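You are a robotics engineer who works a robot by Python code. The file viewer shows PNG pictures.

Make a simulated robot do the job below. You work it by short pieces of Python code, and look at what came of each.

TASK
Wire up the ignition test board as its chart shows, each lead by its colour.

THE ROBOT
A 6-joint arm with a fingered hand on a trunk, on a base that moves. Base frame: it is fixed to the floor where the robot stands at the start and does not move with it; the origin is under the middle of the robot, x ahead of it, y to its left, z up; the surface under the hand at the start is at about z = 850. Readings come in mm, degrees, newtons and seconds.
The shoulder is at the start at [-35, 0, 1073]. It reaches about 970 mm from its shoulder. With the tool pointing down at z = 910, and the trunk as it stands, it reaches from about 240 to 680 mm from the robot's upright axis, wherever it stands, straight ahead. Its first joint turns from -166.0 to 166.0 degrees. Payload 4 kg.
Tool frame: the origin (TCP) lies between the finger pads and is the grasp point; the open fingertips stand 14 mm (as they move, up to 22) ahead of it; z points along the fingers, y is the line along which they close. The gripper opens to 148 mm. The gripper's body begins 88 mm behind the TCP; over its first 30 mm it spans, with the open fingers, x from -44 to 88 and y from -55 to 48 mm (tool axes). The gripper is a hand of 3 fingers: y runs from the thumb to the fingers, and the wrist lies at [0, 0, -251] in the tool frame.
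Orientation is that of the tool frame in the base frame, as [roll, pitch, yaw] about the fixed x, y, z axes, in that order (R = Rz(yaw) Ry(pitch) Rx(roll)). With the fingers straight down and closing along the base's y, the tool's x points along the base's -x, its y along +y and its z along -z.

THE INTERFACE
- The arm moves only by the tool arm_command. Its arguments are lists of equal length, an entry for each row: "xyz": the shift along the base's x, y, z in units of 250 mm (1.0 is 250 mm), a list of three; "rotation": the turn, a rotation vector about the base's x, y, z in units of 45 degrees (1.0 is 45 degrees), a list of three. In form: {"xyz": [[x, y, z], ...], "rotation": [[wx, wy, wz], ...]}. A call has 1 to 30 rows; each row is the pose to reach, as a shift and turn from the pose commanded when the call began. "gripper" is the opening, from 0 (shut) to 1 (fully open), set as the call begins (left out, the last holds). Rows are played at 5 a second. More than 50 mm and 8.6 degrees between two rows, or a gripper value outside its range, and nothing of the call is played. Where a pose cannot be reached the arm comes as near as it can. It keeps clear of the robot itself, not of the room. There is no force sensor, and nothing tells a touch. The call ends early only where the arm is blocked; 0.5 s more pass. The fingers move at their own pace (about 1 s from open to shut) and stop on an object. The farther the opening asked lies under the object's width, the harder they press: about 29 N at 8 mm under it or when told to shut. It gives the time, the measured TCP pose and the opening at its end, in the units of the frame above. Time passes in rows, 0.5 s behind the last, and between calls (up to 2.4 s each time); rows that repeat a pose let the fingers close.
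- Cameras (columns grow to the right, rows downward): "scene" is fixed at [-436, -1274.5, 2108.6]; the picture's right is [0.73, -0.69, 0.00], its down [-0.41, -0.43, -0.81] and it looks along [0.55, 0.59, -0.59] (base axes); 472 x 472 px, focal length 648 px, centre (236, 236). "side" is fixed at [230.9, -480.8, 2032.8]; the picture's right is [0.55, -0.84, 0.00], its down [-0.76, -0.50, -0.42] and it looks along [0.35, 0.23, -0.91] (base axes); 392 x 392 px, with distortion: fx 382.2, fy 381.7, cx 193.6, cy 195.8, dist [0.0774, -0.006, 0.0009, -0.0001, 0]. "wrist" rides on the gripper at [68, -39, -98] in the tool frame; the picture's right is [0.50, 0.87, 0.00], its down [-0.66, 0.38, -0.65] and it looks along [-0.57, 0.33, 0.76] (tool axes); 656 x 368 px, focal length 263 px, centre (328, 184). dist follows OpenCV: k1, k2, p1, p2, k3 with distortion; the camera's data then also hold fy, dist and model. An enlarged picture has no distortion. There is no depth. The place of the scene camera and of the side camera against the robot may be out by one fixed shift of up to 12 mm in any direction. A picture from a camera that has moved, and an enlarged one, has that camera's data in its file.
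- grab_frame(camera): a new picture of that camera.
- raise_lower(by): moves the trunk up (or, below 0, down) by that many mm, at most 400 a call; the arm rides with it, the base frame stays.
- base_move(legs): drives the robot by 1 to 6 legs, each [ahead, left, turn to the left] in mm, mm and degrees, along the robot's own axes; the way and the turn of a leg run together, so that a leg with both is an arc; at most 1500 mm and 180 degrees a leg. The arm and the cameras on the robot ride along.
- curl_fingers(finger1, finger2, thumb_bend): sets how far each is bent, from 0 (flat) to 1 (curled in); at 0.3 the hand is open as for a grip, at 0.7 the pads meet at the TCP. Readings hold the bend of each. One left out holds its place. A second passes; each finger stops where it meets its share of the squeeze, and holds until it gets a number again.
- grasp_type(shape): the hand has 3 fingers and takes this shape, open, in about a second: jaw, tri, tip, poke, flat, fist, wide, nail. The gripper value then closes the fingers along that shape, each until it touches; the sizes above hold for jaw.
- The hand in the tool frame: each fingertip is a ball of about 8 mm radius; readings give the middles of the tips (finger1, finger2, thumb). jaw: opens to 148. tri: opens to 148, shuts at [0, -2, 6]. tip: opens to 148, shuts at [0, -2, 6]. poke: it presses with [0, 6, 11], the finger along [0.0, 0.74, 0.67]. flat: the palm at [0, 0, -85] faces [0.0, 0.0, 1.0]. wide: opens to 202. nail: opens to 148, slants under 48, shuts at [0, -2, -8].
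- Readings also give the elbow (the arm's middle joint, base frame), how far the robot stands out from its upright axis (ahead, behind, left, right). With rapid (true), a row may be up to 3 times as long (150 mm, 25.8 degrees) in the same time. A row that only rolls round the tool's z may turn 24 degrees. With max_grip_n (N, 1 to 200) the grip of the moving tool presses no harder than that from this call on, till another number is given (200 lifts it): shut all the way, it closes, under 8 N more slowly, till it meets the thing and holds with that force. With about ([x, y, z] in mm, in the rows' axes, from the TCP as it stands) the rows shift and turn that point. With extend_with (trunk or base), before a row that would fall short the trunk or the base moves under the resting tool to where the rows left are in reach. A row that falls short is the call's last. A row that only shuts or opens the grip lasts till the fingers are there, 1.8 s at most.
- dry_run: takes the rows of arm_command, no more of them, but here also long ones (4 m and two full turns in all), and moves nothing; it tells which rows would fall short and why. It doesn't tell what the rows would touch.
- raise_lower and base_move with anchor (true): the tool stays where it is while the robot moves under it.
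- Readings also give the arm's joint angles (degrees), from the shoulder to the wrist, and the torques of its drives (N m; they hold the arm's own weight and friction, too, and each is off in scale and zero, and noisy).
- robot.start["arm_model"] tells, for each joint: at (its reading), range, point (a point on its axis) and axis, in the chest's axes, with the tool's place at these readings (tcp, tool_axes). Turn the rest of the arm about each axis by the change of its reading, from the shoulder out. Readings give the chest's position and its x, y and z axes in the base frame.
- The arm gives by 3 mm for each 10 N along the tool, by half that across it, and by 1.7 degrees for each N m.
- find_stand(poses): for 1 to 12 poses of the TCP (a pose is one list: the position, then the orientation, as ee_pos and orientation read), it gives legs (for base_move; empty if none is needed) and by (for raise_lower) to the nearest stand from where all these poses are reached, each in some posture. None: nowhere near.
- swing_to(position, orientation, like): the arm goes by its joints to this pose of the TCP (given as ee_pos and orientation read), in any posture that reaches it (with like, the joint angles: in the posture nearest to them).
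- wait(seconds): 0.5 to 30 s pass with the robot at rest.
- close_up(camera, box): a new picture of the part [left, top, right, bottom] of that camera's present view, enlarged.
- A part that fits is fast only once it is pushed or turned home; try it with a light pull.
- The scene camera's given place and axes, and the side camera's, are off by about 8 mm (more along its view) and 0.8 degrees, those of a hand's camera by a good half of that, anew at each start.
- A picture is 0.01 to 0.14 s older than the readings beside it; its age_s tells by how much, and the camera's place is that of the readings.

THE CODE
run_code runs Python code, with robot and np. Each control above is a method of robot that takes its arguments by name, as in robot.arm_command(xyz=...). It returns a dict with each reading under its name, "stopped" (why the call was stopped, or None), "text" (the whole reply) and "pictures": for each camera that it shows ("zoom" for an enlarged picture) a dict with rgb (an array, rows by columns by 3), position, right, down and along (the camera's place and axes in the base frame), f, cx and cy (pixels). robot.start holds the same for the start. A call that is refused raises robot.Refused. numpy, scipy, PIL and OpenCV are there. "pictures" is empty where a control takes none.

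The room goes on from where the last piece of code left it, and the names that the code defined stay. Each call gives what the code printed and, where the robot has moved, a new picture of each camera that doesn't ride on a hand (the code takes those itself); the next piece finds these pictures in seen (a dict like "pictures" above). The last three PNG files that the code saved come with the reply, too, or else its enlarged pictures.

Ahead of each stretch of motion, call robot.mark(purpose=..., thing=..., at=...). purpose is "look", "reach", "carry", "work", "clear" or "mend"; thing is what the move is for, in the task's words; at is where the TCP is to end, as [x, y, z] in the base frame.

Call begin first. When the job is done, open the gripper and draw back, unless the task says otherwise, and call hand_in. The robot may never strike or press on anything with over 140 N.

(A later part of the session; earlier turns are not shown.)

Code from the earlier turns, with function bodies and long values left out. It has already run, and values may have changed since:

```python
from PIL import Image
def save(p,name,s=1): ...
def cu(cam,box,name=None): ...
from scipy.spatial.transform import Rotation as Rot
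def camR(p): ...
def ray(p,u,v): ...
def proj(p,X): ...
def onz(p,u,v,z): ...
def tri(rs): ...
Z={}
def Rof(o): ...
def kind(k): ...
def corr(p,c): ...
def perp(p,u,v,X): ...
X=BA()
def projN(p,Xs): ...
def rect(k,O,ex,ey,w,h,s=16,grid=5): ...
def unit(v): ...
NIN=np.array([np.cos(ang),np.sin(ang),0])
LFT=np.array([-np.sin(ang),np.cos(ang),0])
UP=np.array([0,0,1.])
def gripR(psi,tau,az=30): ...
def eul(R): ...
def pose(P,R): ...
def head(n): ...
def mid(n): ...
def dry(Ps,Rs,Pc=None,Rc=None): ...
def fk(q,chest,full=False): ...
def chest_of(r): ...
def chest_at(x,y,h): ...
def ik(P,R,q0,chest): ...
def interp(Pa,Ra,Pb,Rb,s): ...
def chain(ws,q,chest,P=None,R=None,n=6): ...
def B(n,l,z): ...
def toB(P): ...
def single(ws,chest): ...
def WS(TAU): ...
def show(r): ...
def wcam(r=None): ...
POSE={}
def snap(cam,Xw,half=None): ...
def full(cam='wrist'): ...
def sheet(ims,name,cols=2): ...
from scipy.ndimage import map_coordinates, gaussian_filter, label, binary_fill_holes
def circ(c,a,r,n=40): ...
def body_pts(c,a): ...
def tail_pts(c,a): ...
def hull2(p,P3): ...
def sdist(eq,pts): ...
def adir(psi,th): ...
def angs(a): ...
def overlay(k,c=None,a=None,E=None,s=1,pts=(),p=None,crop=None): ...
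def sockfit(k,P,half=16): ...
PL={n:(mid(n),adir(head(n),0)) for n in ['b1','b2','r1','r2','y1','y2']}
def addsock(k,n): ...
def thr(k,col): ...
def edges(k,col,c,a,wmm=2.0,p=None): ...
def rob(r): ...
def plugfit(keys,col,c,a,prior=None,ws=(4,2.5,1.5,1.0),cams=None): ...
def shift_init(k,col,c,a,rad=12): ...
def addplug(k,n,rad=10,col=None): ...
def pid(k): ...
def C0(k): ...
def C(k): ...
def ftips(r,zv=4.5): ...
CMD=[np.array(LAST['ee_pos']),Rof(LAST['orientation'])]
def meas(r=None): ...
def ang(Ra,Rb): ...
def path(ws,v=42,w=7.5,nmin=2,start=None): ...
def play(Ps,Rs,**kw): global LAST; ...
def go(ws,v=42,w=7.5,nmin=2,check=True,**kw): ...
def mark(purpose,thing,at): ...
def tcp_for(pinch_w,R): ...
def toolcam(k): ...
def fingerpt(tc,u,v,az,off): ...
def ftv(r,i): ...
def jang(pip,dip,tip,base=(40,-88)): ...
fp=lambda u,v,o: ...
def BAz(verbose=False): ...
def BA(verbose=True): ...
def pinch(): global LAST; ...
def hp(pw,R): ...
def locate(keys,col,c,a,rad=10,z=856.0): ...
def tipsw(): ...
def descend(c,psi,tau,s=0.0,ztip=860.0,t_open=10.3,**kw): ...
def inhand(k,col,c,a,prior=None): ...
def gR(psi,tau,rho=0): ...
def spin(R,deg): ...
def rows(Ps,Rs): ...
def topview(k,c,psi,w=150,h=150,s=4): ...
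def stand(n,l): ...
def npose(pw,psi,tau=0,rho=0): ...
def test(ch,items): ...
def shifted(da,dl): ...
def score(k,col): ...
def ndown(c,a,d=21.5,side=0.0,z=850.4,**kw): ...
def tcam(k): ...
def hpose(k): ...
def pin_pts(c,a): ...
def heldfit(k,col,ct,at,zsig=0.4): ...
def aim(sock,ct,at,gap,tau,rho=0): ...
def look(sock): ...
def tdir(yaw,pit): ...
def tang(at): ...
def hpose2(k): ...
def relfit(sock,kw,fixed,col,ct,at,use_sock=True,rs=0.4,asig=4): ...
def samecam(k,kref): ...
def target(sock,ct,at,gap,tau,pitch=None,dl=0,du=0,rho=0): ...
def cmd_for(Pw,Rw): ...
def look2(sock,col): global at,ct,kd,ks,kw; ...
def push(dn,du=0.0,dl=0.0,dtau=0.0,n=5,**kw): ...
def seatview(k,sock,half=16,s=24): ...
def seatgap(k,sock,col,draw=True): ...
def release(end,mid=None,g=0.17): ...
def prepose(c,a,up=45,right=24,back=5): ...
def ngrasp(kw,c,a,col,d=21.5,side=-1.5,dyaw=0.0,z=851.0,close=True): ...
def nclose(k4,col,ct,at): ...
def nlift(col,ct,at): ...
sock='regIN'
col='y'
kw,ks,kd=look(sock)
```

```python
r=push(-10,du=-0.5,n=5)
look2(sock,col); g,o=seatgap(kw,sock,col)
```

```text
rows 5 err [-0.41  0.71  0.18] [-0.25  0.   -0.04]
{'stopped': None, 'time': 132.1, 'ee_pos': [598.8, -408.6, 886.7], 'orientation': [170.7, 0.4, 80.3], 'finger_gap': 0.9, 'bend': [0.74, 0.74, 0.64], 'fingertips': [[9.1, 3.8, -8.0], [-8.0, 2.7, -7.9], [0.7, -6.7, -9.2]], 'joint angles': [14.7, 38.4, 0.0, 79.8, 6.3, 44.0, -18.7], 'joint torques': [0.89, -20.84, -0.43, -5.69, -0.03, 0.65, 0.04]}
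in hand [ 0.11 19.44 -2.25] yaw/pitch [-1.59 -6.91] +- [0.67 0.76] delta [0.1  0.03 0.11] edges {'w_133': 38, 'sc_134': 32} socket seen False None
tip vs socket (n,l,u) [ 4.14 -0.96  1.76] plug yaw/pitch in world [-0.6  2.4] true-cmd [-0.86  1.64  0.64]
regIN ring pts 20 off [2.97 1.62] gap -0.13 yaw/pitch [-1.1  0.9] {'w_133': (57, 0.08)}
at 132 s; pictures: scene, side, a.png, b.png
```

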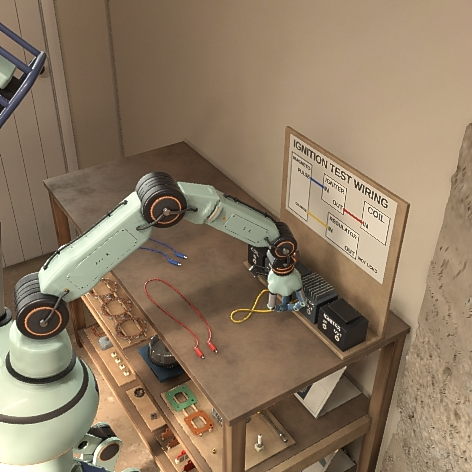

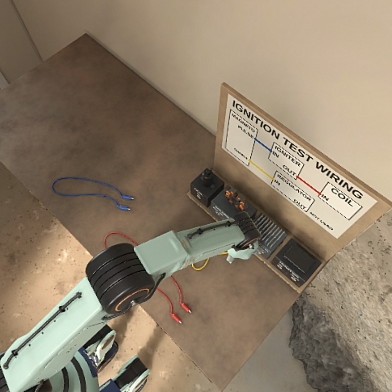

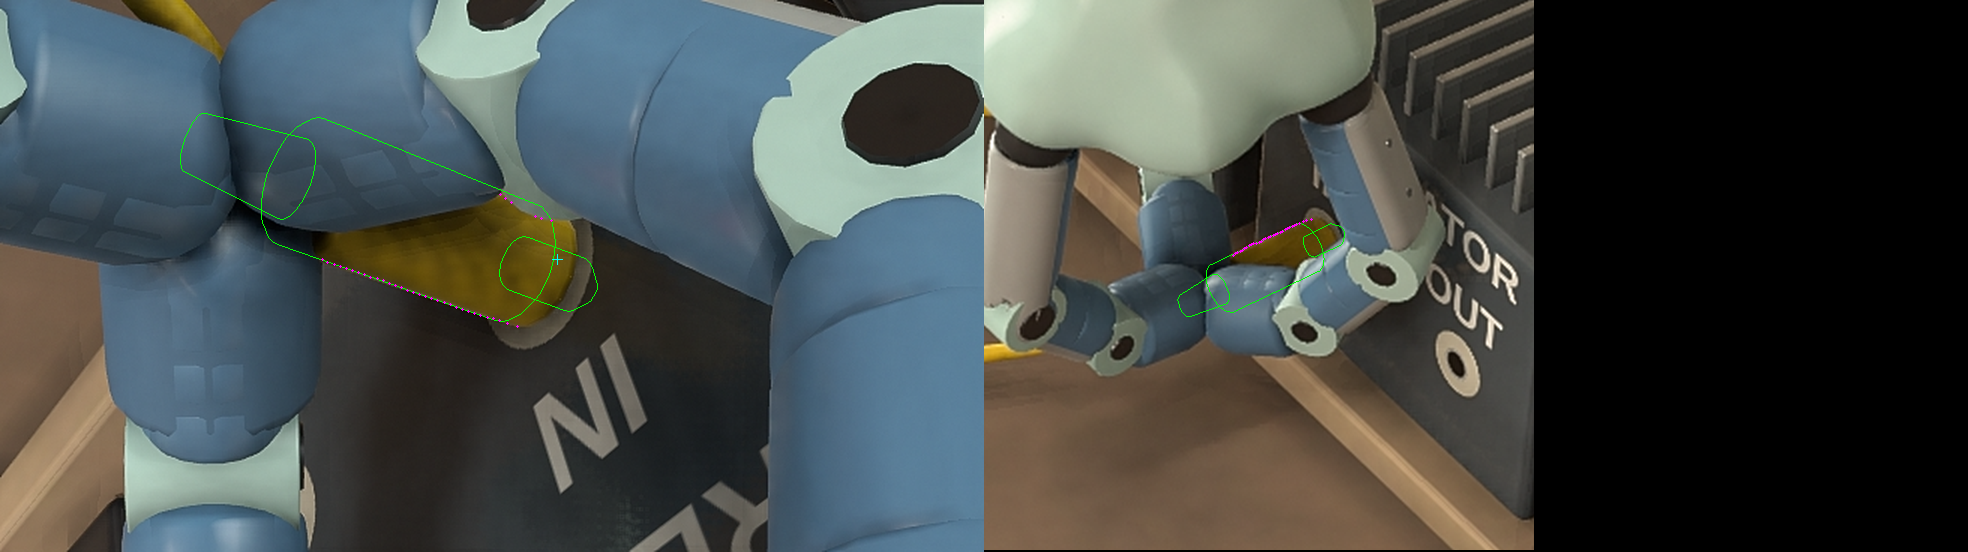

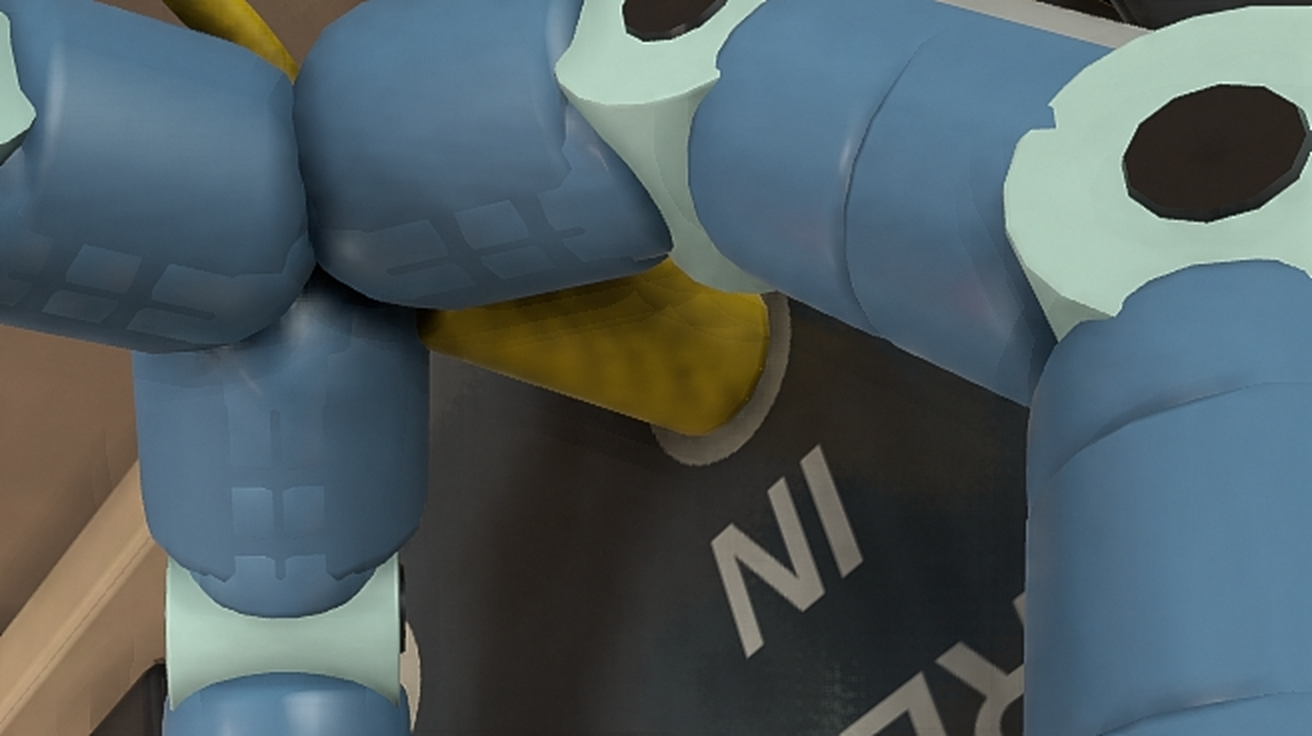

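```python
Pt,Rt=relfit.pose
def tri2(o1,d1,o2,d2):
    A=np.c_[d1,-d2]; t=np.linalg.lstsq(A,o2-o1,rcond=None)[0]; p1,p2=o1+t[0]*d1,o2+t[1]*d2; return (p1+p2)/2,np.linalg.norm(p1-p2)
M=np.array([-1,1,1])
for nm,uw,us in (('DIP',(505/1.5,8/1.5),(260,266)),('PIP',(912/1.5,114/1.5),(299,237))):
    o1,d1=ray(tcam('w_133'),*uw); o2,d2=ray(C('sc_134'),*us); o2=Rt.T@(o2-Pt)*M; d2=Rt.T@d2*M
    print(nm,tri2(o1,d1,o2,d2))
for k in list(POSE)[-45:]:
    print(k,POSE[k].get('finger_gap'),POSE[k]['fingertips'],POSE[k]['ee_pos'])
kb_s=snap('scene',PL['b1'][0]+[-20,20,0]); kb_d=snap('side',PL['b1'][0]+[-20,20,0])
sheet([kb_s,kb_d],'a.png')
```

```text
DIP (array([ 28.8 ,   8.71, -11.66]), np.float64(0.6810526112764284))
PIP (array([ 47.46,  18.99, -38.8 ]), np.float64(0.9688576351195965))
sc_91 7.1 [[10.2, 2.8, -10.3], [-8.0, 1.1, -10.4], [-0.8, -9.5, -9.8]] [618.3, -339.9, 886.5]
sd_92 7.1 [[10.2, 2.8, -10.3], [-8.0, 1.1, -10.4], [-0.8, -9.5, -9.8]] [618.3, -339.9, 886.5]
w_93 5.5 [[9.3, 2.7, -9.3], [-8.0, 1.1, -10.4], [0.1, -8.1, -11.4]] [617.1, -339.6, 887.9]
sc_94 5.5 [[9.3, 2.7, -9.3], [-8.0, 1.1, -10.4], [0.1, -8.1, -11.4]] [617.1, -339.6, 887.9]
sd_95 5.5 [[9.3, 2.7, -9.3], [-8.0, 1.1, -10.4], [0.1, -8.1, -11.4]] [617.1, -339.6, 887.9]
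sc_96 5.5 [[9.3, 2.7, -9.3], [-8.0, 1.1, -10.4], [0.1, -8.1, -11.4]] [617.1, -339.6, 887.9]
w_97 25.9 [[18.1, 11.0, -9.0], [-18.5, 11.1, -7.6], [0.0, -19.1, -8.7]] [572.5, -177.9, 897.0]
sc_98 25.9 [[18.1, 11.0, -9.0], [-18.5, 11.1, -7.6], [0.0, -19.1, -8.7]] [572.5, -177.9, 897.0]
sd_99 25.9 [[18.1, 11.0, -9.0], [-18.5, 11.1, -7.6], [0.0, -19.1, -8.7]] [572.5, -177.9, 897.0]
w_100 25.9 [[18.1, 11.0, -9.0], [-18.5, 11.1, -7.6], [0.0, -19.1, -8.7]] [572.5, -177.9, 897.0]
w_101 25.9 [[18.1, 11.0, -9.0], [-18.5, 11.1, -7.6], [0.0, -19.1, -8.7]] [557.9, -164.2, 853.6]
w_102 9.0 [[12.9, 6.9, -8.1], [-11.9, 5.8, -7.8], [0.0, -11.7, -8.2]] [558.2, -163.9, 853.9]
w_103 6.5 [[9.6, 5.0, -9.3], [-8.9, 4.5, -8.7], [0.4, -8.7, -10.2]] [558.9, -165.1, 876.9]
sc_104 6.5 [[9.6, 5.0, -9.3], [-8.9, 4.5, -8.7], [0.4, -8.7, -10.2]] [558.9, -165.1, 876.9]
w_105 6.5 [[9.6, 5.0, -9.3], [-8.9, 4.5, -8.7], [0.4, -8.7, -10.2]] [558.9, -165.1, 876.9]
sd_106 6.5 [[9.6, 5.0, -9.3], [-8.9, 4.5, -8.7], [0.4, -8.7, -10.2]] [558.9, -165.1, 876.9]
sc_107 6.5 [[9.6, 5.0, -9.3], [-8.9, 4.5, -8.7], [0.4, -8.7, -10.2]] [558.9, -165.1, 876.9]
w_108 6.3 [[9.2, 4.0, -8.9], [-8.9, 4.5, -8.7], [0.3, -8.1, -10.8]] [524.3, -416.6, 960.3]
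sc_109 6.3 [[9.2, 4.0, -8.9], [-8.9, 4.5, -8.7], [0.3, -8.1, -10.8]] [524.3, -416.6, 960.3]
sc_110 6.3 [[9.2, 4.0, -8.9], [-8.9, 4.5, -8.7], [0.3, -8.1, -10.8]] [524.3, -416.6, 960.3]
sd_111 6.3 [[9.2, 4.0, -8.9], [-8.9, 4.5, -8.7], [0.3, -8.1, -10.8]] [524.3, -416.6, 960.3]
w_112 6.3 [[9.2, 4.0, -8.9], [-8.9, 4.5, -8.7], [0.3, -8.1, -10.8]] [524.3, -416.6, 960.3]
sc_113 6.3 [[9.2, 4.0, -8.9], [-8.9, 4.5, -8.7], [0.3, -8.1, -10.8]] [524.3, -416.6, 960.3]
sd_114 6.3 [[9.2, 4.0, -8.9], [-8.9, 4.5, -8.7], [0.3, -8.1, -10.8]] [524.3, -416.6, 960.3]
w_115 6.3 [[9.2, 4.0, -8.9], [-8.9, 4.5, -8.7], [0.3, -8.1, -10.8]] [579.5, -401.5, 886.5]
sc_116 6.3 [[9.2, 4.0, -8.9], [-8.9, 4.5, -8.7], [0.3, -8.1, -10.8]] [579.5, -401.5, 886.5]
sd_117 6.3 [[9.2, 4.0, -8.9], [-8.9, 4.5, -8.7], [0.3, -8.1, -10.8]] [579.5, -401.5, 886.5]
w_118 5.4 [[9.2, 4.0, -8.9], [-8.9, 4.5, -8.7], [0.3, -8.1, -10.8]] [587.8, -406.4, 886.6]
sc_119 5.4 [[9.2, 4.0, -8.9], [-8.9, 4.5, -8.7], [0.3, -8.1, -10.8]] [587.8, -406.4, 886.6]
sd_120 5.4 [[9.2, 4.0, -8.9], [-8.9, 4.5, -8.7], [0.3, -8.1, -10.8]] [587.8, -406.4, 886.6]
w_121 4.3 [[9.0, 2.6, -8.8], [-8.9, 3.0, -9.5], [0.0, -7.3, -8.7]] [595.6, -406.8, 886.3]
sc_122 4.3 [[9.0, 2.6, -8.8], [-8.9, 3.0, -9.5], [0.0, -7.3, -8.7]] [595.6, -406.8, 886.3]
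sd_123 4.3 [[9.0, 2.6, -8.8], [-8.9, 3.0, -9.5], [0.0, -7.3, -8.7]] [595.6, -406.8, 886.3]
w_124 2.4 [[9.7, 3.3, -8.5], [-9.2, 2.1, -8.1], [-0.2, -8.5, -9.2]] [596.2, -407.6, 885.7]
sc_125 2.4 [[9.7, 3.3, -8.5], [-9.2, 2.1, -8.1], [-0.2, -8.5, -9.2]] [596.2, -407.6, 885.7]
sd_126 2.4 [[9.7, 3.3, -8.5], [-9.2, 2.1, -8.1], [-0.2, -8.5, -9.2]] [596.2, -407.6, 885.7]
w_127 2.3 [[9.3, 1.6, -8.2], [-9.2, 2.1, -8.1], [0.1, -8.1, -7.9]] [601.7, -408.5, 886.3]
sc_128 2.3 [[9.3, 1.6, -8.2], [-9.2, 2.1, -8.1], [0.1, -8.1, -7.9]] [601.7, -408.5, 886.3]
sd_129 2.3 [[9.3, 1.6, -8.2], [-9.2, 2.1, -8.1], [0.1, -8.1, -7.9]] [601.7, -408.5, 886.3]
w_130 2.3 [[8.9, 1.3, -8.3], [-8.9, 0.4, -7.6], [-0.3, -9.3, -7.6]] [603.3, -408.8, 887.7]
sc_131 2.3 [[8.9, 1.3, -8.3], [-8.9, 0.4, -7.6], [-0.3, -9.3, -7.6]] [603.3, -408.8, 887.7]
sd_132 2.3 [[8.9, 1.3, -8.3], [-8.9, 0.4, -7.6], [-0.3, -9.3, -7.6]] [603.3, -408.8, 887.7]
w_133 0.9 [[9.1, 3.8, -8.0], [-8.0, 2.7, -7.9], [0.7, -6.7, -9.2]] [598.8, -408.6, 886.7]
sc_134 0.9 [[9.1, 3.8, -8.0], [-8.0, 2.7, -7.9], [0.7, -6.7, -9.2]] [598.8, -408.6, 886.7]
sd_135 0.9 [[9.1, 3.8, -8.0], [-8.0, 2.7, -7.9], [0.7, -6.7, -9.2]] [598.8, -408.6, 886.7]
at 132 s; pictures: a.png
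```

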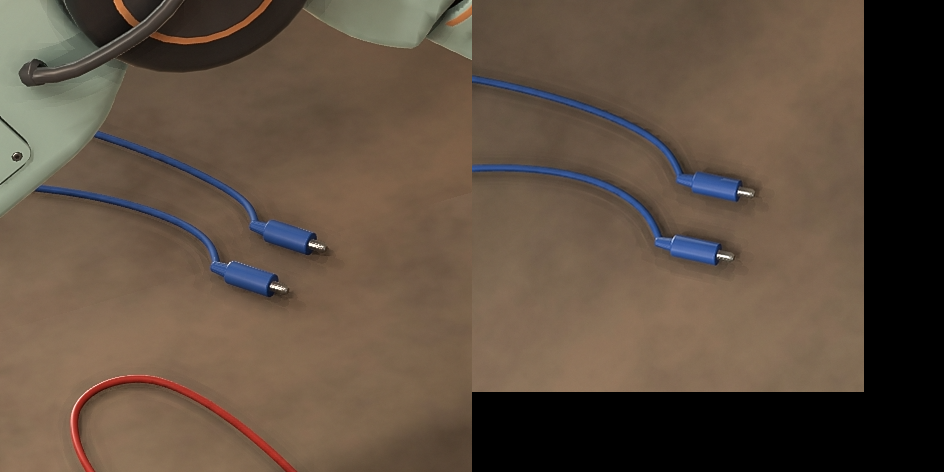

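```python
c,a=PL['b1']; Pp,Rp=prepose(c,a)
Rp=gR(angs(a)[0],0,3)
mark('clear','yellow lead plug in REGULATOR IN',CMD[0]-12*NIN+28*UP)
p0,R0_=CMD[0].copy(),CMD[1]
Ps=[p0-0.5*NIN,p0-2*NIN,p0-4.5*NIN+UP*1]; Rs=[R0_]*3
P2,R2=path([(p0-12*NIN+28*UP,R0_),(B(-105,-40,955),gR(-25,3)),(B(-140,180,935),gR(-62,0,2)),(Pp,Rp)],v=42,start=(Ps[-1],R0_)); Ps+=P2; Rs+=R2
print(len(Ps),robot.dry_run(**rows(Ps[:30],Rs[:30]))['text'])
print(np.array([toB(p) for p in Ps]))
```

```text
20 every row is in reach
fingertips at the last pose, as now bent (base frame): [[537.0, 18.0, 904.0], [520.0, 13.0, 905.0], [525.0, 25.0, 906.0]]
[[ -36.26 -133.51  886.52]
 [ -37.76 -133.51  886.52]
 [ -40.26 -133.51  887.52]
 [ -40.57 -133.55  890.31]
 [ -42.16 -133.63  898.52]
 [ -46.44 -133.57  911.41]
 [ -58.34 -124.01  927.02]
 [ -80.97  -92.87  943.33]
 [-100.91  -54.19  953.88]
 [-108.68  -19.45  954.75]
 [-114.46   16.2   953.32]
 [-120.     53.06  950.74]
 [-125.47   90.36  947.17]
 [-131.07  127.31  942.77]
 [-136.96  163.15  937.68]
 [-144.41  197.04  931.19]
 [-158.26  228.57  919.38]
 [-172.9   253.59  906.77]
 [-182.08  268.29  898.7 ]
 [-185.11  273.17  896.  ]]
at 132 s; pictures: scene, side
```

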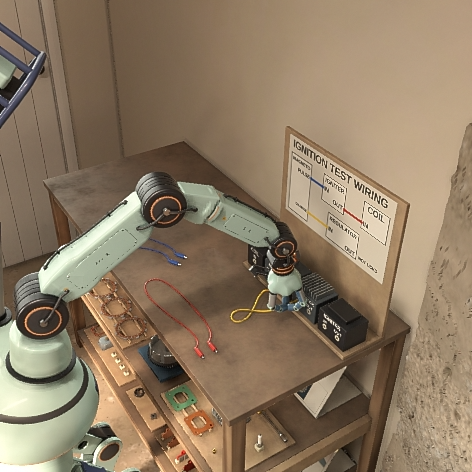

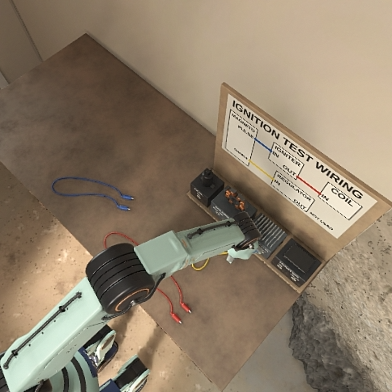

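```python
def letgo(thing,end,g=0.17):
    p0,R0_=CMD[0].copy(),CMD[1]; mark('clear',thing,end[0])
    Ps=[p0-0.7*NIN,p0-2*NIN,p0-4*NIN+UP*1]; Rs=[R0_]*3
    P2,R2=path([(p0-11*NIN+26*UP,R0_),end],v=40,start=(Ps[-1],R0_)); Ps+=P2; Rs+=R2
    return play(Ps,Rs,gripper=g)
letgo('yellow lead plug in REGULATOR IN',(B(-80,-105,945),gR(-16,6)))
mark('reach','blue lead, first plug',npose(c-8.5*a,angs(a)[0])[0])
r=go([(B(-135,140,945),gR(-55,1,1)),(Pp,Rp)],v=42)
kw=snap('wrist',c,90); c1,a1=locate([kw],'b',c,a,rad=8); E1=plugfit.E[kw][0]
kf=full('wrist'); ks=snap('scene',X['regIN']+30*LFT-20*NIN); kd=snap('side',X['regIN']+30*LFT-20*NIN)
sheet([overlay(kw,c1,a1,E1),kf,ks,kd],'a.png')
```

```text
rows 6 err [-2.07  0.14  2.9 ] [-0.25 -0.14 -0.2 ]
{'stopped': None, 'time': 134.4, 'ee_pos': [558.9, -373.0, 947.9], 'orientation': [173.8, 0.2, 73.8], 'finger_gap': 24.9, 'bend': [0.68, 0.68, 0.56], 'fingertips': [[17.6, 9.9, -8.0], [-17.8, 10.0, -8.1], [-0.2, -21.7, -8.0]], 'joint angles': [12.6, 27.9, 0.0, 87.9, 3.2, 48.9, -7.8], 'joint torques': [0.35, -19.41, -0.45, -7.08, 0.0, 0.05, 0.01]}
rows 12 err [-0.72  0.49  1.6 ] [-0.06 -0.13 -0.2 ]
{'stopped': None, 'time': 137.2, 'ee_pos': [526.5, 18.4, 897.6], 'orientation': [179.9, 2.9, 19.7], 'finger_gap': 24.9, 'bend': [0.68, 0.68, 0.56], 'fingertips': [[17.6, 9.9, -8.0], [-17.8, 10.0, -8.1], [-0.2, -21.7, -8.0]], 'joint angles': [-29.3, 32.3, 0.0, 90.9, -5.9, 51.7, 93.5], 'joint torques': [-2.21, -19.57, -0.48, -6.5, -0.04, 0.15, -0.04]}
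plug [555.44   7.1  855.76] [-69.7  -0.1] {'w_138': (93, 0.13)}
at 137 s; pictures: scene, side, a.png
```

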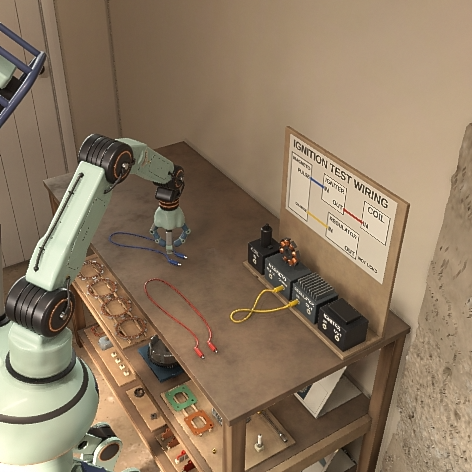

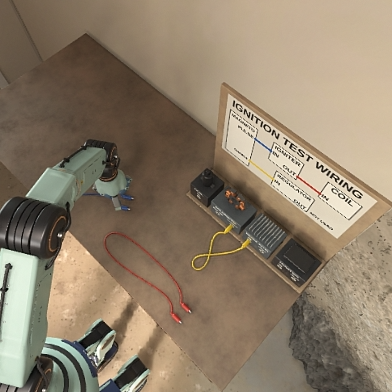

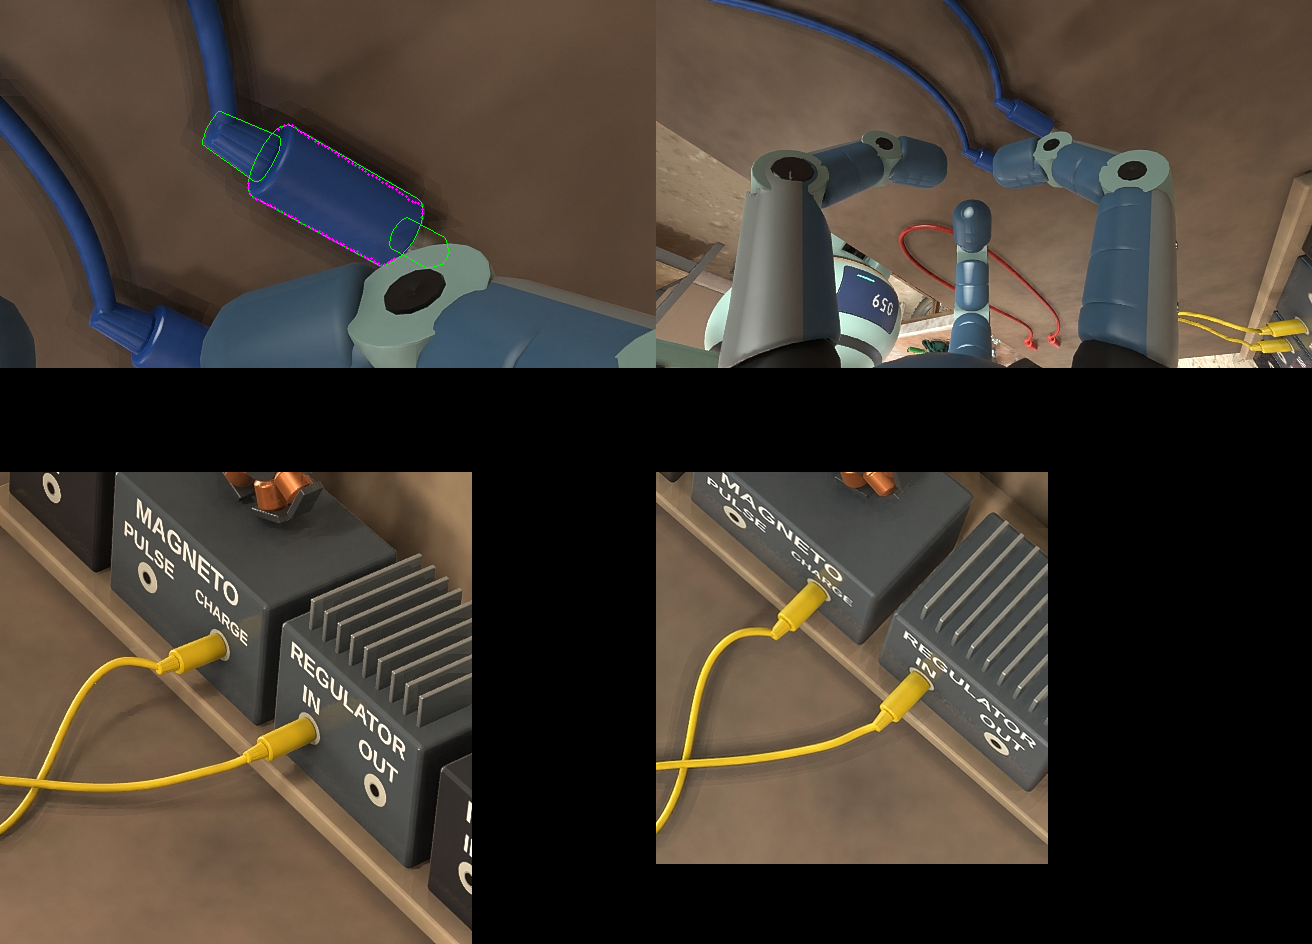

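```python
def ngrasp(kw,c,a,col,d=21.5,side=-1.5,dyaw=0.0,z=851.0,rho=0):
    psi=angs(a)[0]; lf=np.cross(UP,adir(psi,0)); Pg,Rg=npose(c-(d-13)*adir(psi,0)+side*lf,psi+dyaw,0,rho); Pg[2]=z
    Ph,Rh=hpose(kw); dP=(Ph-CMD[0])*[1,1,0]; Rc=Rot.from_euler('z',-np.degrees(Rot.from_matrix(Rh@CMD[1].T).as_rotvec()[2]),degrees=True).as_matrix()@Rg
    r=go([(Pg-dP+[0,0,22],Rc),(Pg-dP,Rc)],v=13,nmin=6)
    P,R=meas(); k4=snap('wrist',P+R@[0,5,-5],130); c2,a2=locate([k4],col,c,a,rad=3); Ph,Rh=hpose(k4); print('before closing, in tool',Rh.T@(c2-Ph),np.round(tang(Rh.T@a2),1),'z',Ph[2].round(1),P[2])
    sheet([overlay(k4,c2,a2,plugfit.E[k4][0],s=1.5),overlay(snap('scene',c),s=1.2)],'a.png')
    return k4,Rh.T@(c2-Ph),Rh.T@a2
col='b'
k4,ct,at=ngrasp(kw,c1,a1,col,d=21.0,side=3.2,rho=5)
```

```text
rows 7 err [ 0.01 -0.06  0.5 ] [ 0.06  0.13 -0.14]
{'stopped': None, 'time': 138.9, 'ee_pos': [554.1, 20.2, 851.5], 'orientation': [-179.9, 5.1, 20.4], 'finger_gap': 24.9, 'bend': [0.68, 0.68, 0.56], 'fingertips': [[17.6, 9.9, -8.0], [-17.8, 10.0, -8.1], [-0.2, -21.7, -8.0]], 'joint angles': [-28.2, 41.2, 0.0, 82.2, -5.5, 53.7, 91.5], 'joint torques': [-1.47, -22.67, -0.41, -6.0, 0.04, 0.1, 0.0]}
plug [556.29   5.75 855.93] [-70.6   0. ] {'w_142': (42, 0.13)}
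before closing, in tool [-4.   15.31 -3.71] [-0.9 -0. ] z 851.9 851.5
at 139 s; pictures: scene, side, a.png
```

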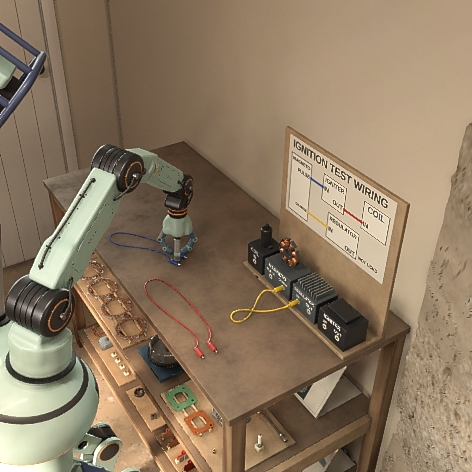

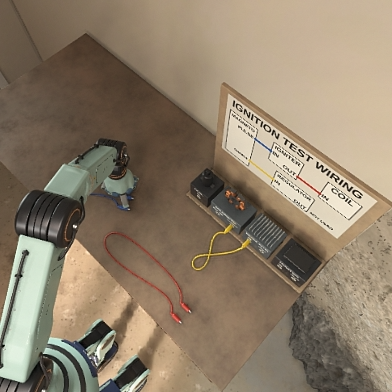

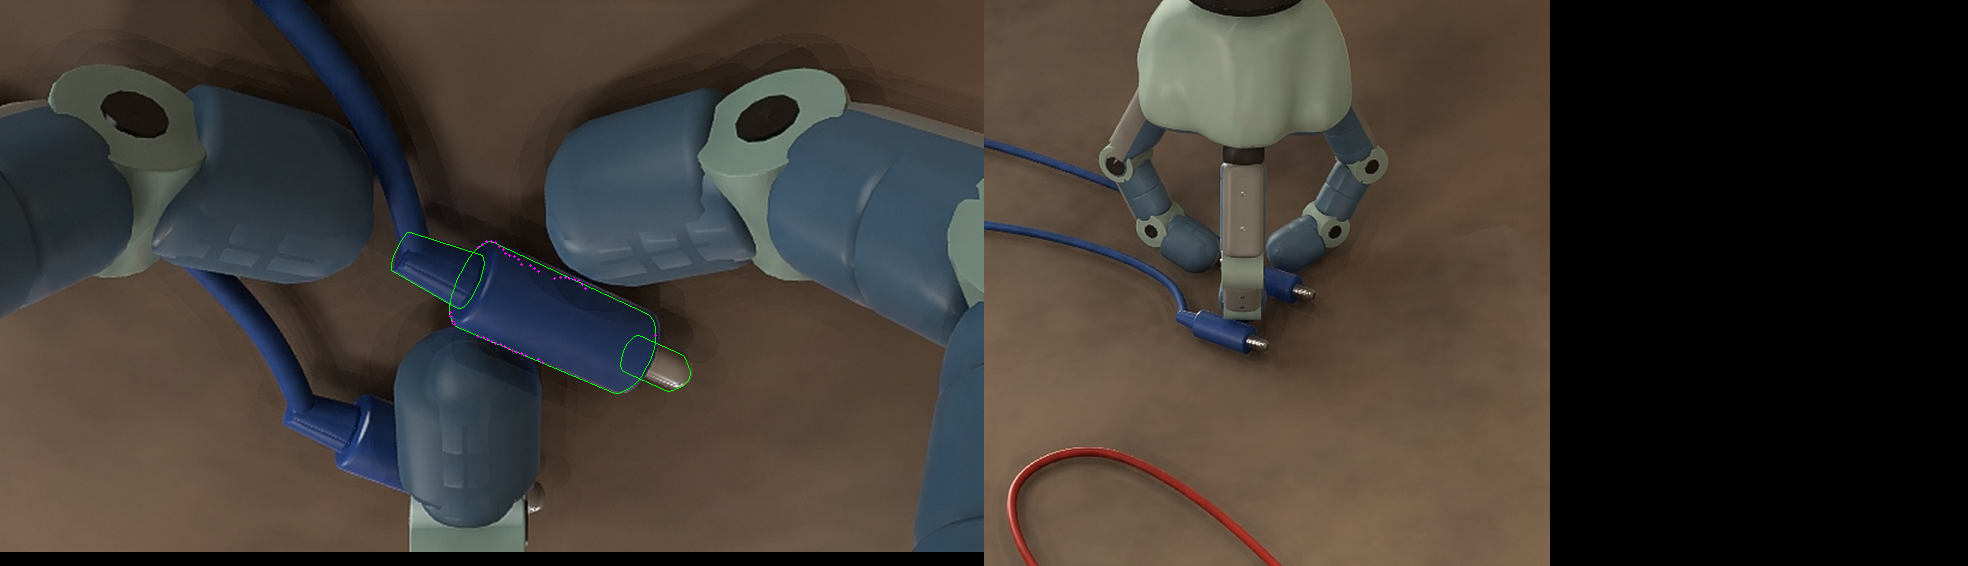

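```python
ct,at=nclose(k4,col,ct,at)
```

```text
rows 1 err [ 0.01 -0.06  0.9 ] [ 0.06  0.13 -0.14]
{'stopped': None, 'time': 140.7, 'ee_pos': [554.1, 20.2, 851.9], 'orientation': [-179.9, 5.1, 20.4], 'finger_gap': 5.6, 'bend': [0.74, 0.74, 0.63], 'fingertips': [[9.6, 5.2, -9.9], [-10.8, 5.1, -8.8], [-0.2, -8.0, -9.0]], 'joint angles': [-28.2, 41.1, 0.0, 82.2, -5.5, 53.7, 91.5], 'joint torques': [-1.63, -21.85, -0.45, -6.3, 0.08, 0.12, 0.0]}
in hand [-2.08 17.09 -3.59] [-0.17  0.97 -0.14] yaw/pitch [-9.9  8.1] tip [-5.87 38.54 -6.69] {'w_144': (11, 0.17)} [ 3.93 14.36  0.4  10.18 17.22]
at 141 s; pictures: scene, side, a.png
```

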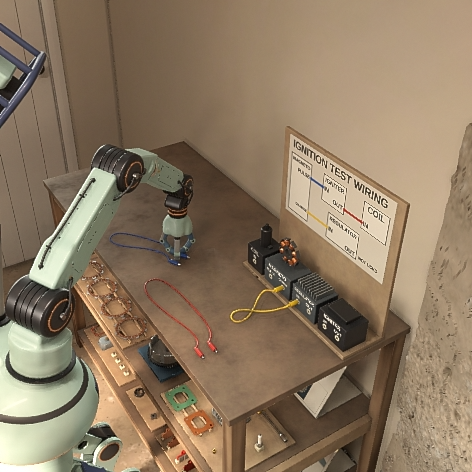

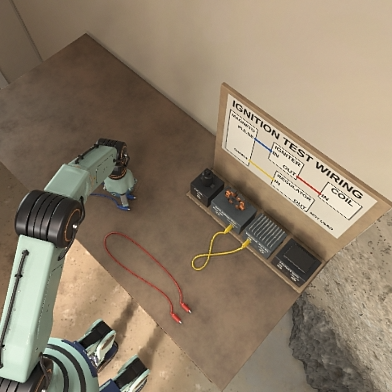

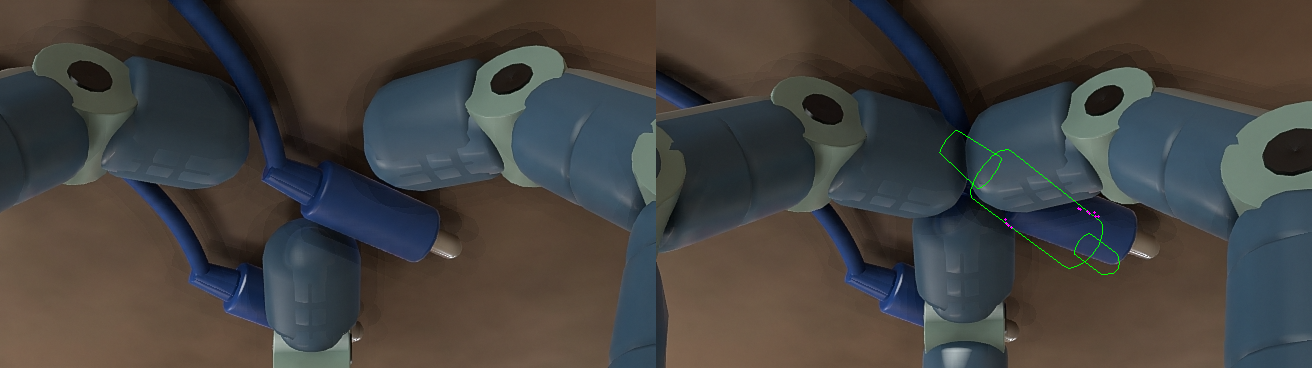

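```python
im=Z['w_144']['rgb']
for nm,(u,v) in dict(plug=(440,225),plug2=(400,225),plug3=(465,235),fing=(380,150),fingdark=(300,240),fing2=(370,200),bench=(440,290),shadow=(485,215)).items(): print(nm,im[v-2:v+3,u-2:u+3].reshape(-1,3).mean(0))
def score(k,col):
    im=gaussian_filter(Z[k]['rgb'].astype(float),(0.7,0.7,0)); R_,G_,B_=im[...,0],im[...,1],im[...,2]
    if col=='y': s=1-(B_+3)/(G_+3); m=np.clip((G_-B_)/40,0,1)
    elif col=='r': s=1-(G_+3)/(R_+3); m=np.clip((R_-G_)/35,0,1)
    else: s=1-(G_+3)/(B_+3); m=np.clip((B_-G_)/15,0,1)
    return s*m, im
def thr(k,col):
    if kind(k)=='wrist': return {'y':0.55,'r':0.48,'b':0.33}[col]
    return {'y':0.47,'r':0.45,'b':0.3}[col]
ct,at=heldfit('w_144',col,[-0.5,22,-4.0],tdir(0,0))
ks=snap('scene',c1)
sheet([overlay('w_144',ct,at,plugfit.E['w_144'][0],p=tcam('w_144')),Image.fromarray((255*(score('w_144','b')[0]>0.33)).astype(np.uint8)),ks,Image.fromarray((255*(score(ks,'b')[0]>0.3)).astype(np.uint8))],'a.png')
```

```text
plug [29.16 42.84 72.04]
plug2 [36.8  49.28 79.24]
plug3 [30.2  45.72 77.24]
fing [59.12 78.   92.16]
fingdark [48.8  66.32 79.44]
fing2 [70.76 83.04 93.28]
bench [80.68 63.04 49.96]
shadow [34.48 25.84 19.24]
in hand [-0.56 24.33 -3.91] [-0.09  0.98  0.17] yaw/pitch [-4.9 -9.8] tip [-2.44 45.93 -0.15] {'w_144': (64, 0.05)} [0.32 0.28 0.39 0.97 1.08]
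at 141 s; pictures: a.png
```

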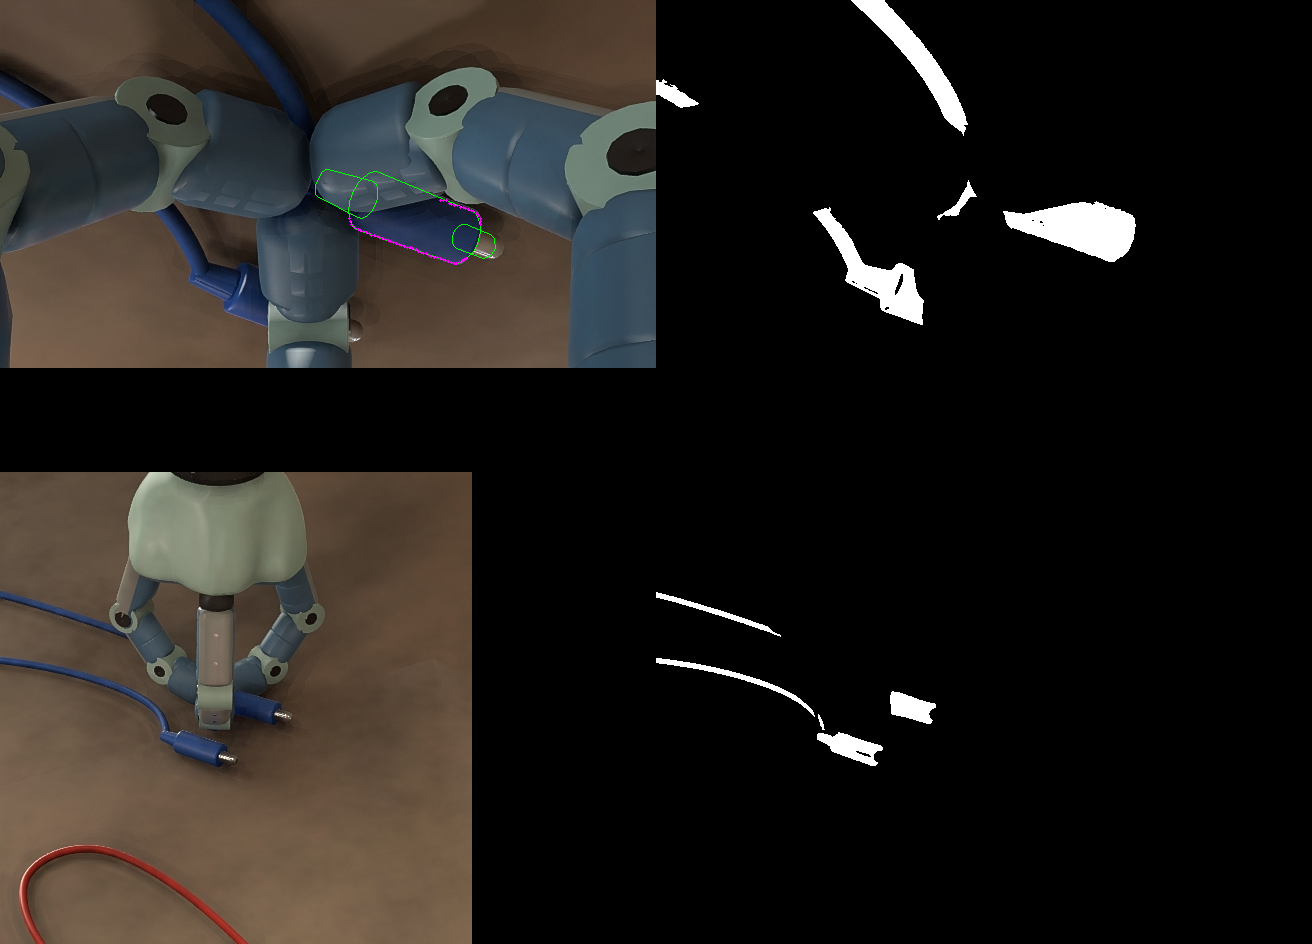

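```python
ct,at=relfit(None,'w_144',[ks],col,np.array([-0.3,23.5,-4.0]),tdir(-2,-2),rs=1.5)
mark('carry','blue lead plug to MAGNETO PULSE',aim('PULSE',ct,at,-9,4)[0])
ct,at=nlift(col,ct,at)
```

```text
in hand [-0.03 22.71 -4.61] yaw/pitch [ 2.93 -0.86] +- [0.46 0.48] delta [-0.02  0.16  0.15] edges {'w_144': 60, 'sc_145': 83} socket seen False None
rows 3 err [-1.49  1.64  1.8 ] [ 0.09  0.03 -0.14]
{'stopped': None, 'time': 142.0, 'ee_pos': [552.6, 21.9, 876.8], 'orientation': [-179.9, 5.0, 20.4], 'finger_gap': 3.7, 'bend': [0.74, 0.74, 0.63], 'fingertips': [[9.2, 4.1, -8.9], [-9.1, 3.6, -8.5], [-0.2, -8.0, -9.0]], 'joint angles': [-28.5, 38.8, 0.0, 82.2, -5.3, 56.0, 91.5], 'joint torques': [-1.24, -21.5, -0.47, -6.72, 0.08, 0.25, -0.04]}
in hand [-0.36 22.5  -3.9 ] yaw/pitch [ 1.33 -1.73] +- [0.41 0.43] delta [-0.14  0.1  -0.04] edges {'w_146': 60, 'sc_147': 79} socket seen False None
at 142 s; pictures: scene, side, a.png
```

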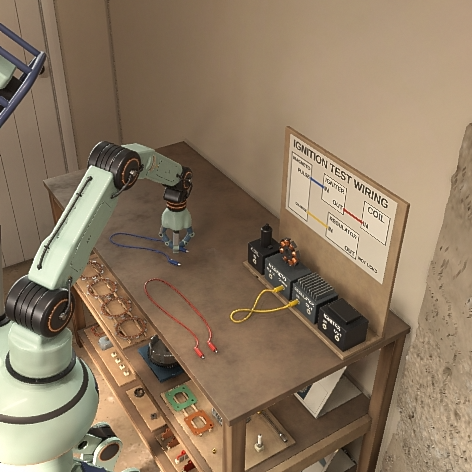

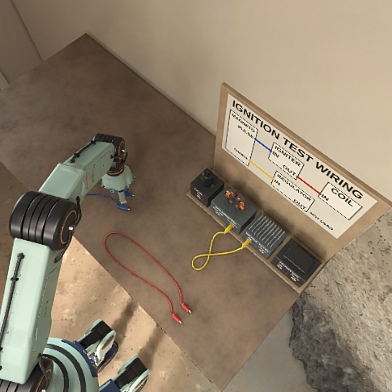

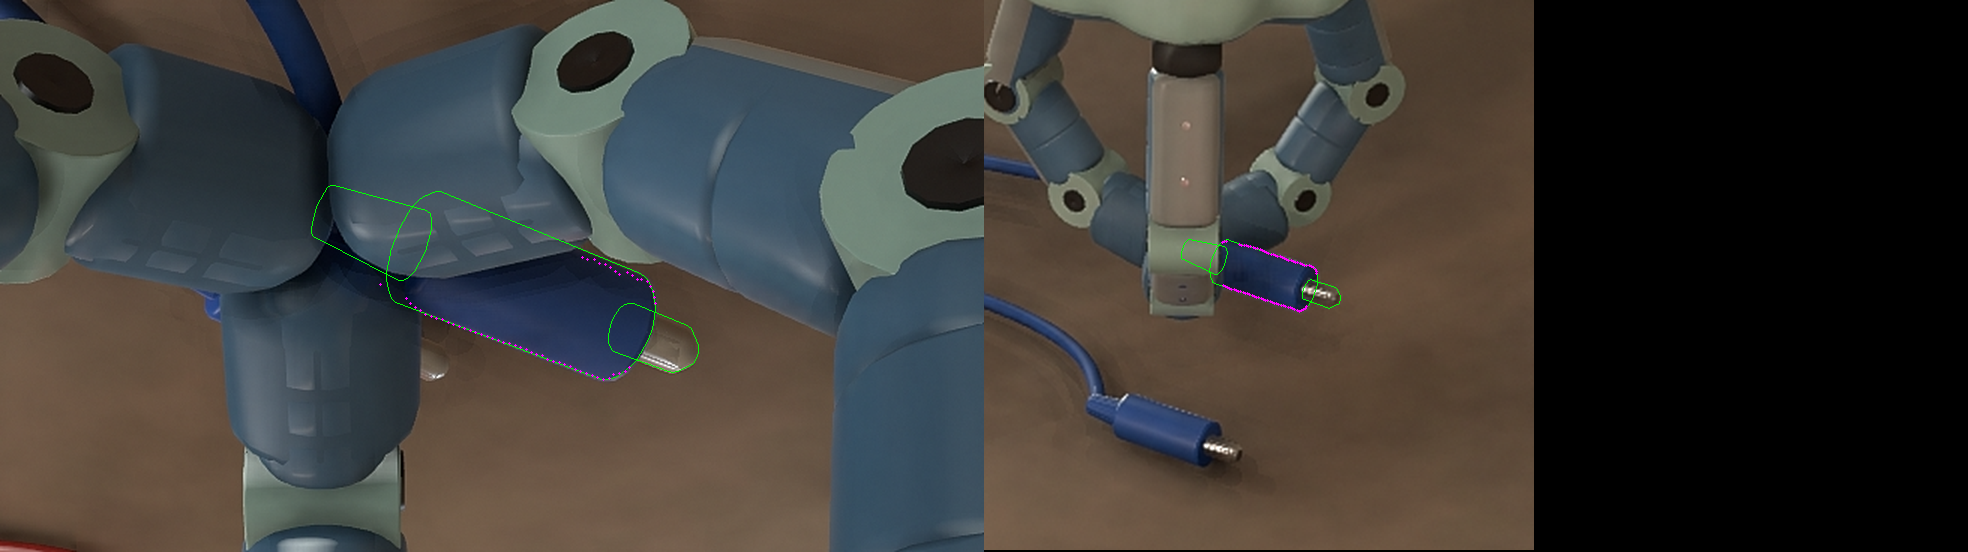

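```python
def thr(k,col):
    if kind(k)=='wrist': return {'y':0.55,'r':0.48,'b':0.27}[col]
    return {'y':0.47,'r':0.45,'b':0.27}[col]
sock='PULSE'
Pa,Ra=aim(sock,ct,at,13,3); print(toB(CMD[0]),toB(Pa))
r=go([(B(-125,170,912),gR(-48,1,2)),(B(-92,25,903),gR(-17,3)),(Pa,Ra)],v=36,w=6.5)
kw,ks,kd=look(sock); ct,at=relfit(sock,kw,[ks],col,ct,at)
```

```text
[-159.13  280.43  875.  ] [-57.24   0.87 886.09]
rows 13 err [-0.32  1.16 -0.39] [-0.24 -0.15  0.03]
{'stopped': None, 'time': 145.0, 'ee_pos': [602.5, -272.1, 885.7], 'orientation': [176.8, 0.2, 78.1], 'finger_gap': 3.4, 'bend': [0.74, 0.74, 0.63], 'fingertips': [[9.2, 4.1, -8.9], [-9.1, 3.6, -8.5], [-0.2, -8.0, -9.0]], 'joint angles': [1.4, 36.0, 0.0, 83.4, -0.1, 48.0, 0.8], 'joint torques': [0.01, -21.42, -0.46, -6.76, -0.07, -0.04, 0.03]}
in hand [-0.39 22.51 -4.1 ] yaw/pitch [ 0.87 -1.43] +- [0.43 0.53] delta [ 1.2  -0.05  0.8 ] edges {'w_148': 57, 'sc_149': 41} socket seen True 6.67
tip vs socket (n,l,u) [-13.61   1.43   0.86] plug yaw/pitch in world [-0.5  1.9] true-cmd [-0.27  1.7   0.33]
at 145 s; pictures: scene, side, a.png
```

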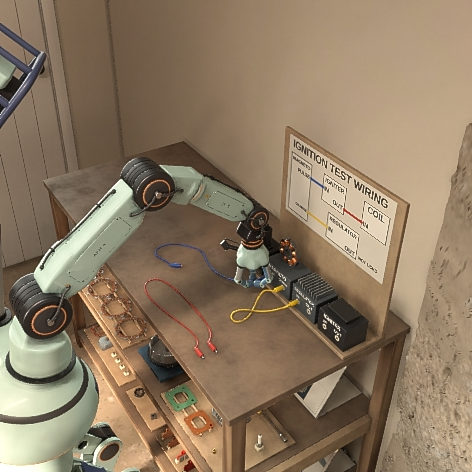

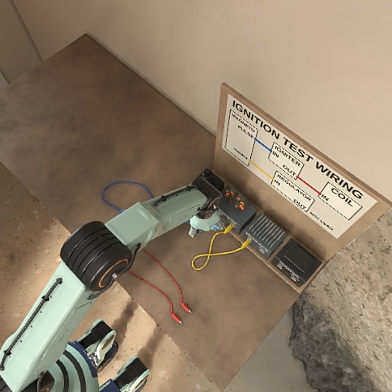

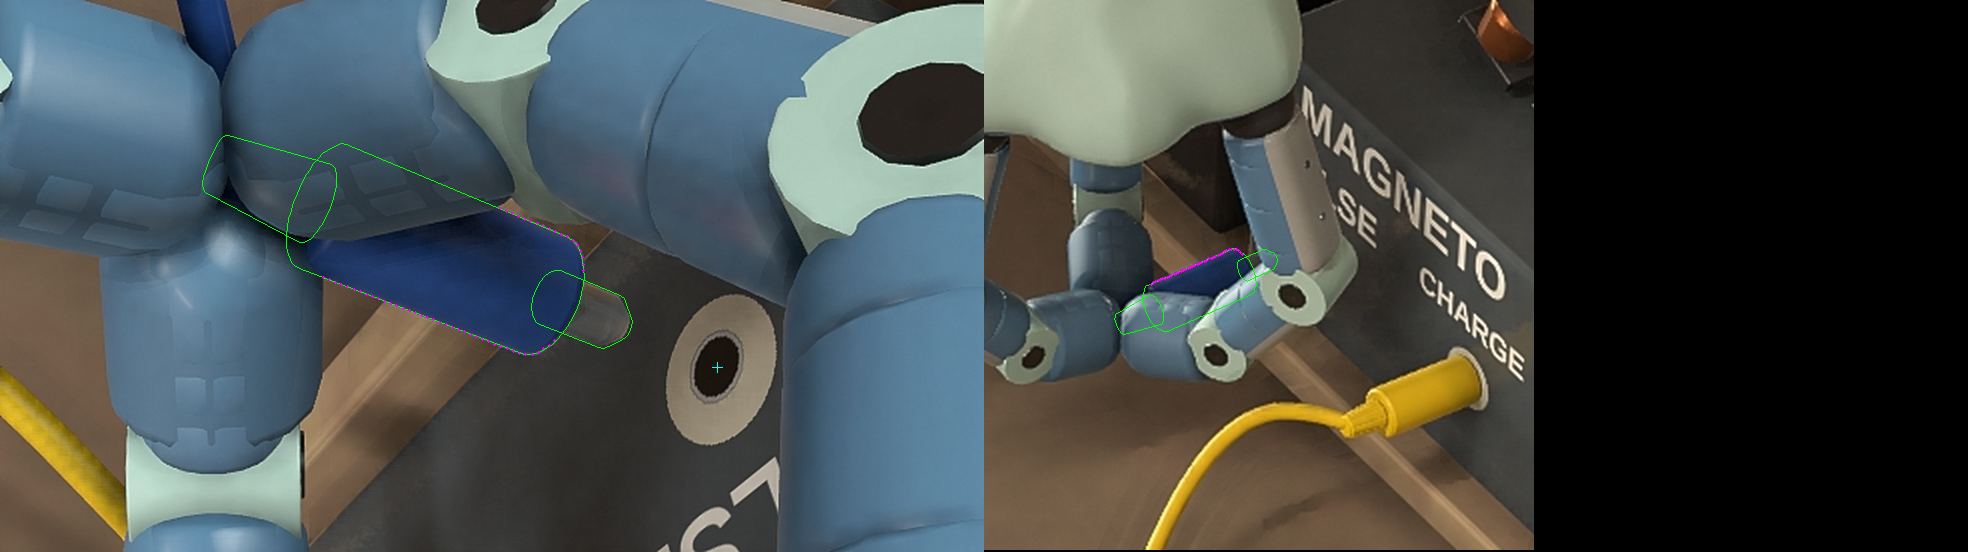

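```python
r=go([cmd_for(*target(sock,ct,at,2,2.5))],v=4.5)
kw,ks,kd=look(sock); ct,at=relfit(sock,kw,[ks],col,ct,at)
```

```text
rows 4 err [-0.52  0.71  0.67] [ 0.06 -0.2   0.06]
{'stopped': None, 'time': 146.3, 'ee_pos': [613.3, -276.4, 886.5], 'orientation': [177.6, -0.3, 78.6], 'finger_gap': 3.1, 'bend': [0.74, 0.74, 0.63], 'fingertips': [[9.2, 4.1, -8.9], [-9.1, 3.6, -8.5], [-0.2, -8.0, -9.0]], 'joint angles': [1.8, 38.3, 0.0, 79.0, 0.8, 51.1, -0.5], 'joint torques': [-0.15, -22.05, -0.41, -6.98, -0.06, 0.15, 0.03]}
in hand [-0.47 22.51 -4.23] yaw/pitch [ 0.87 -0.71] +- [0.44 0.53] delta [ 0.89  0.12 -0.27] edges {'w_151': 58, 'sc_152': 41} socket seen True 6.66
tip vs socket (n,l,u) [-2.39 -0.39 -0.01] plug yaw/pitch in world [-0.   1.7] true-cmd [-0.7   1.49 -0.03]
at 146 s; pictures: scene, side, a.png
```

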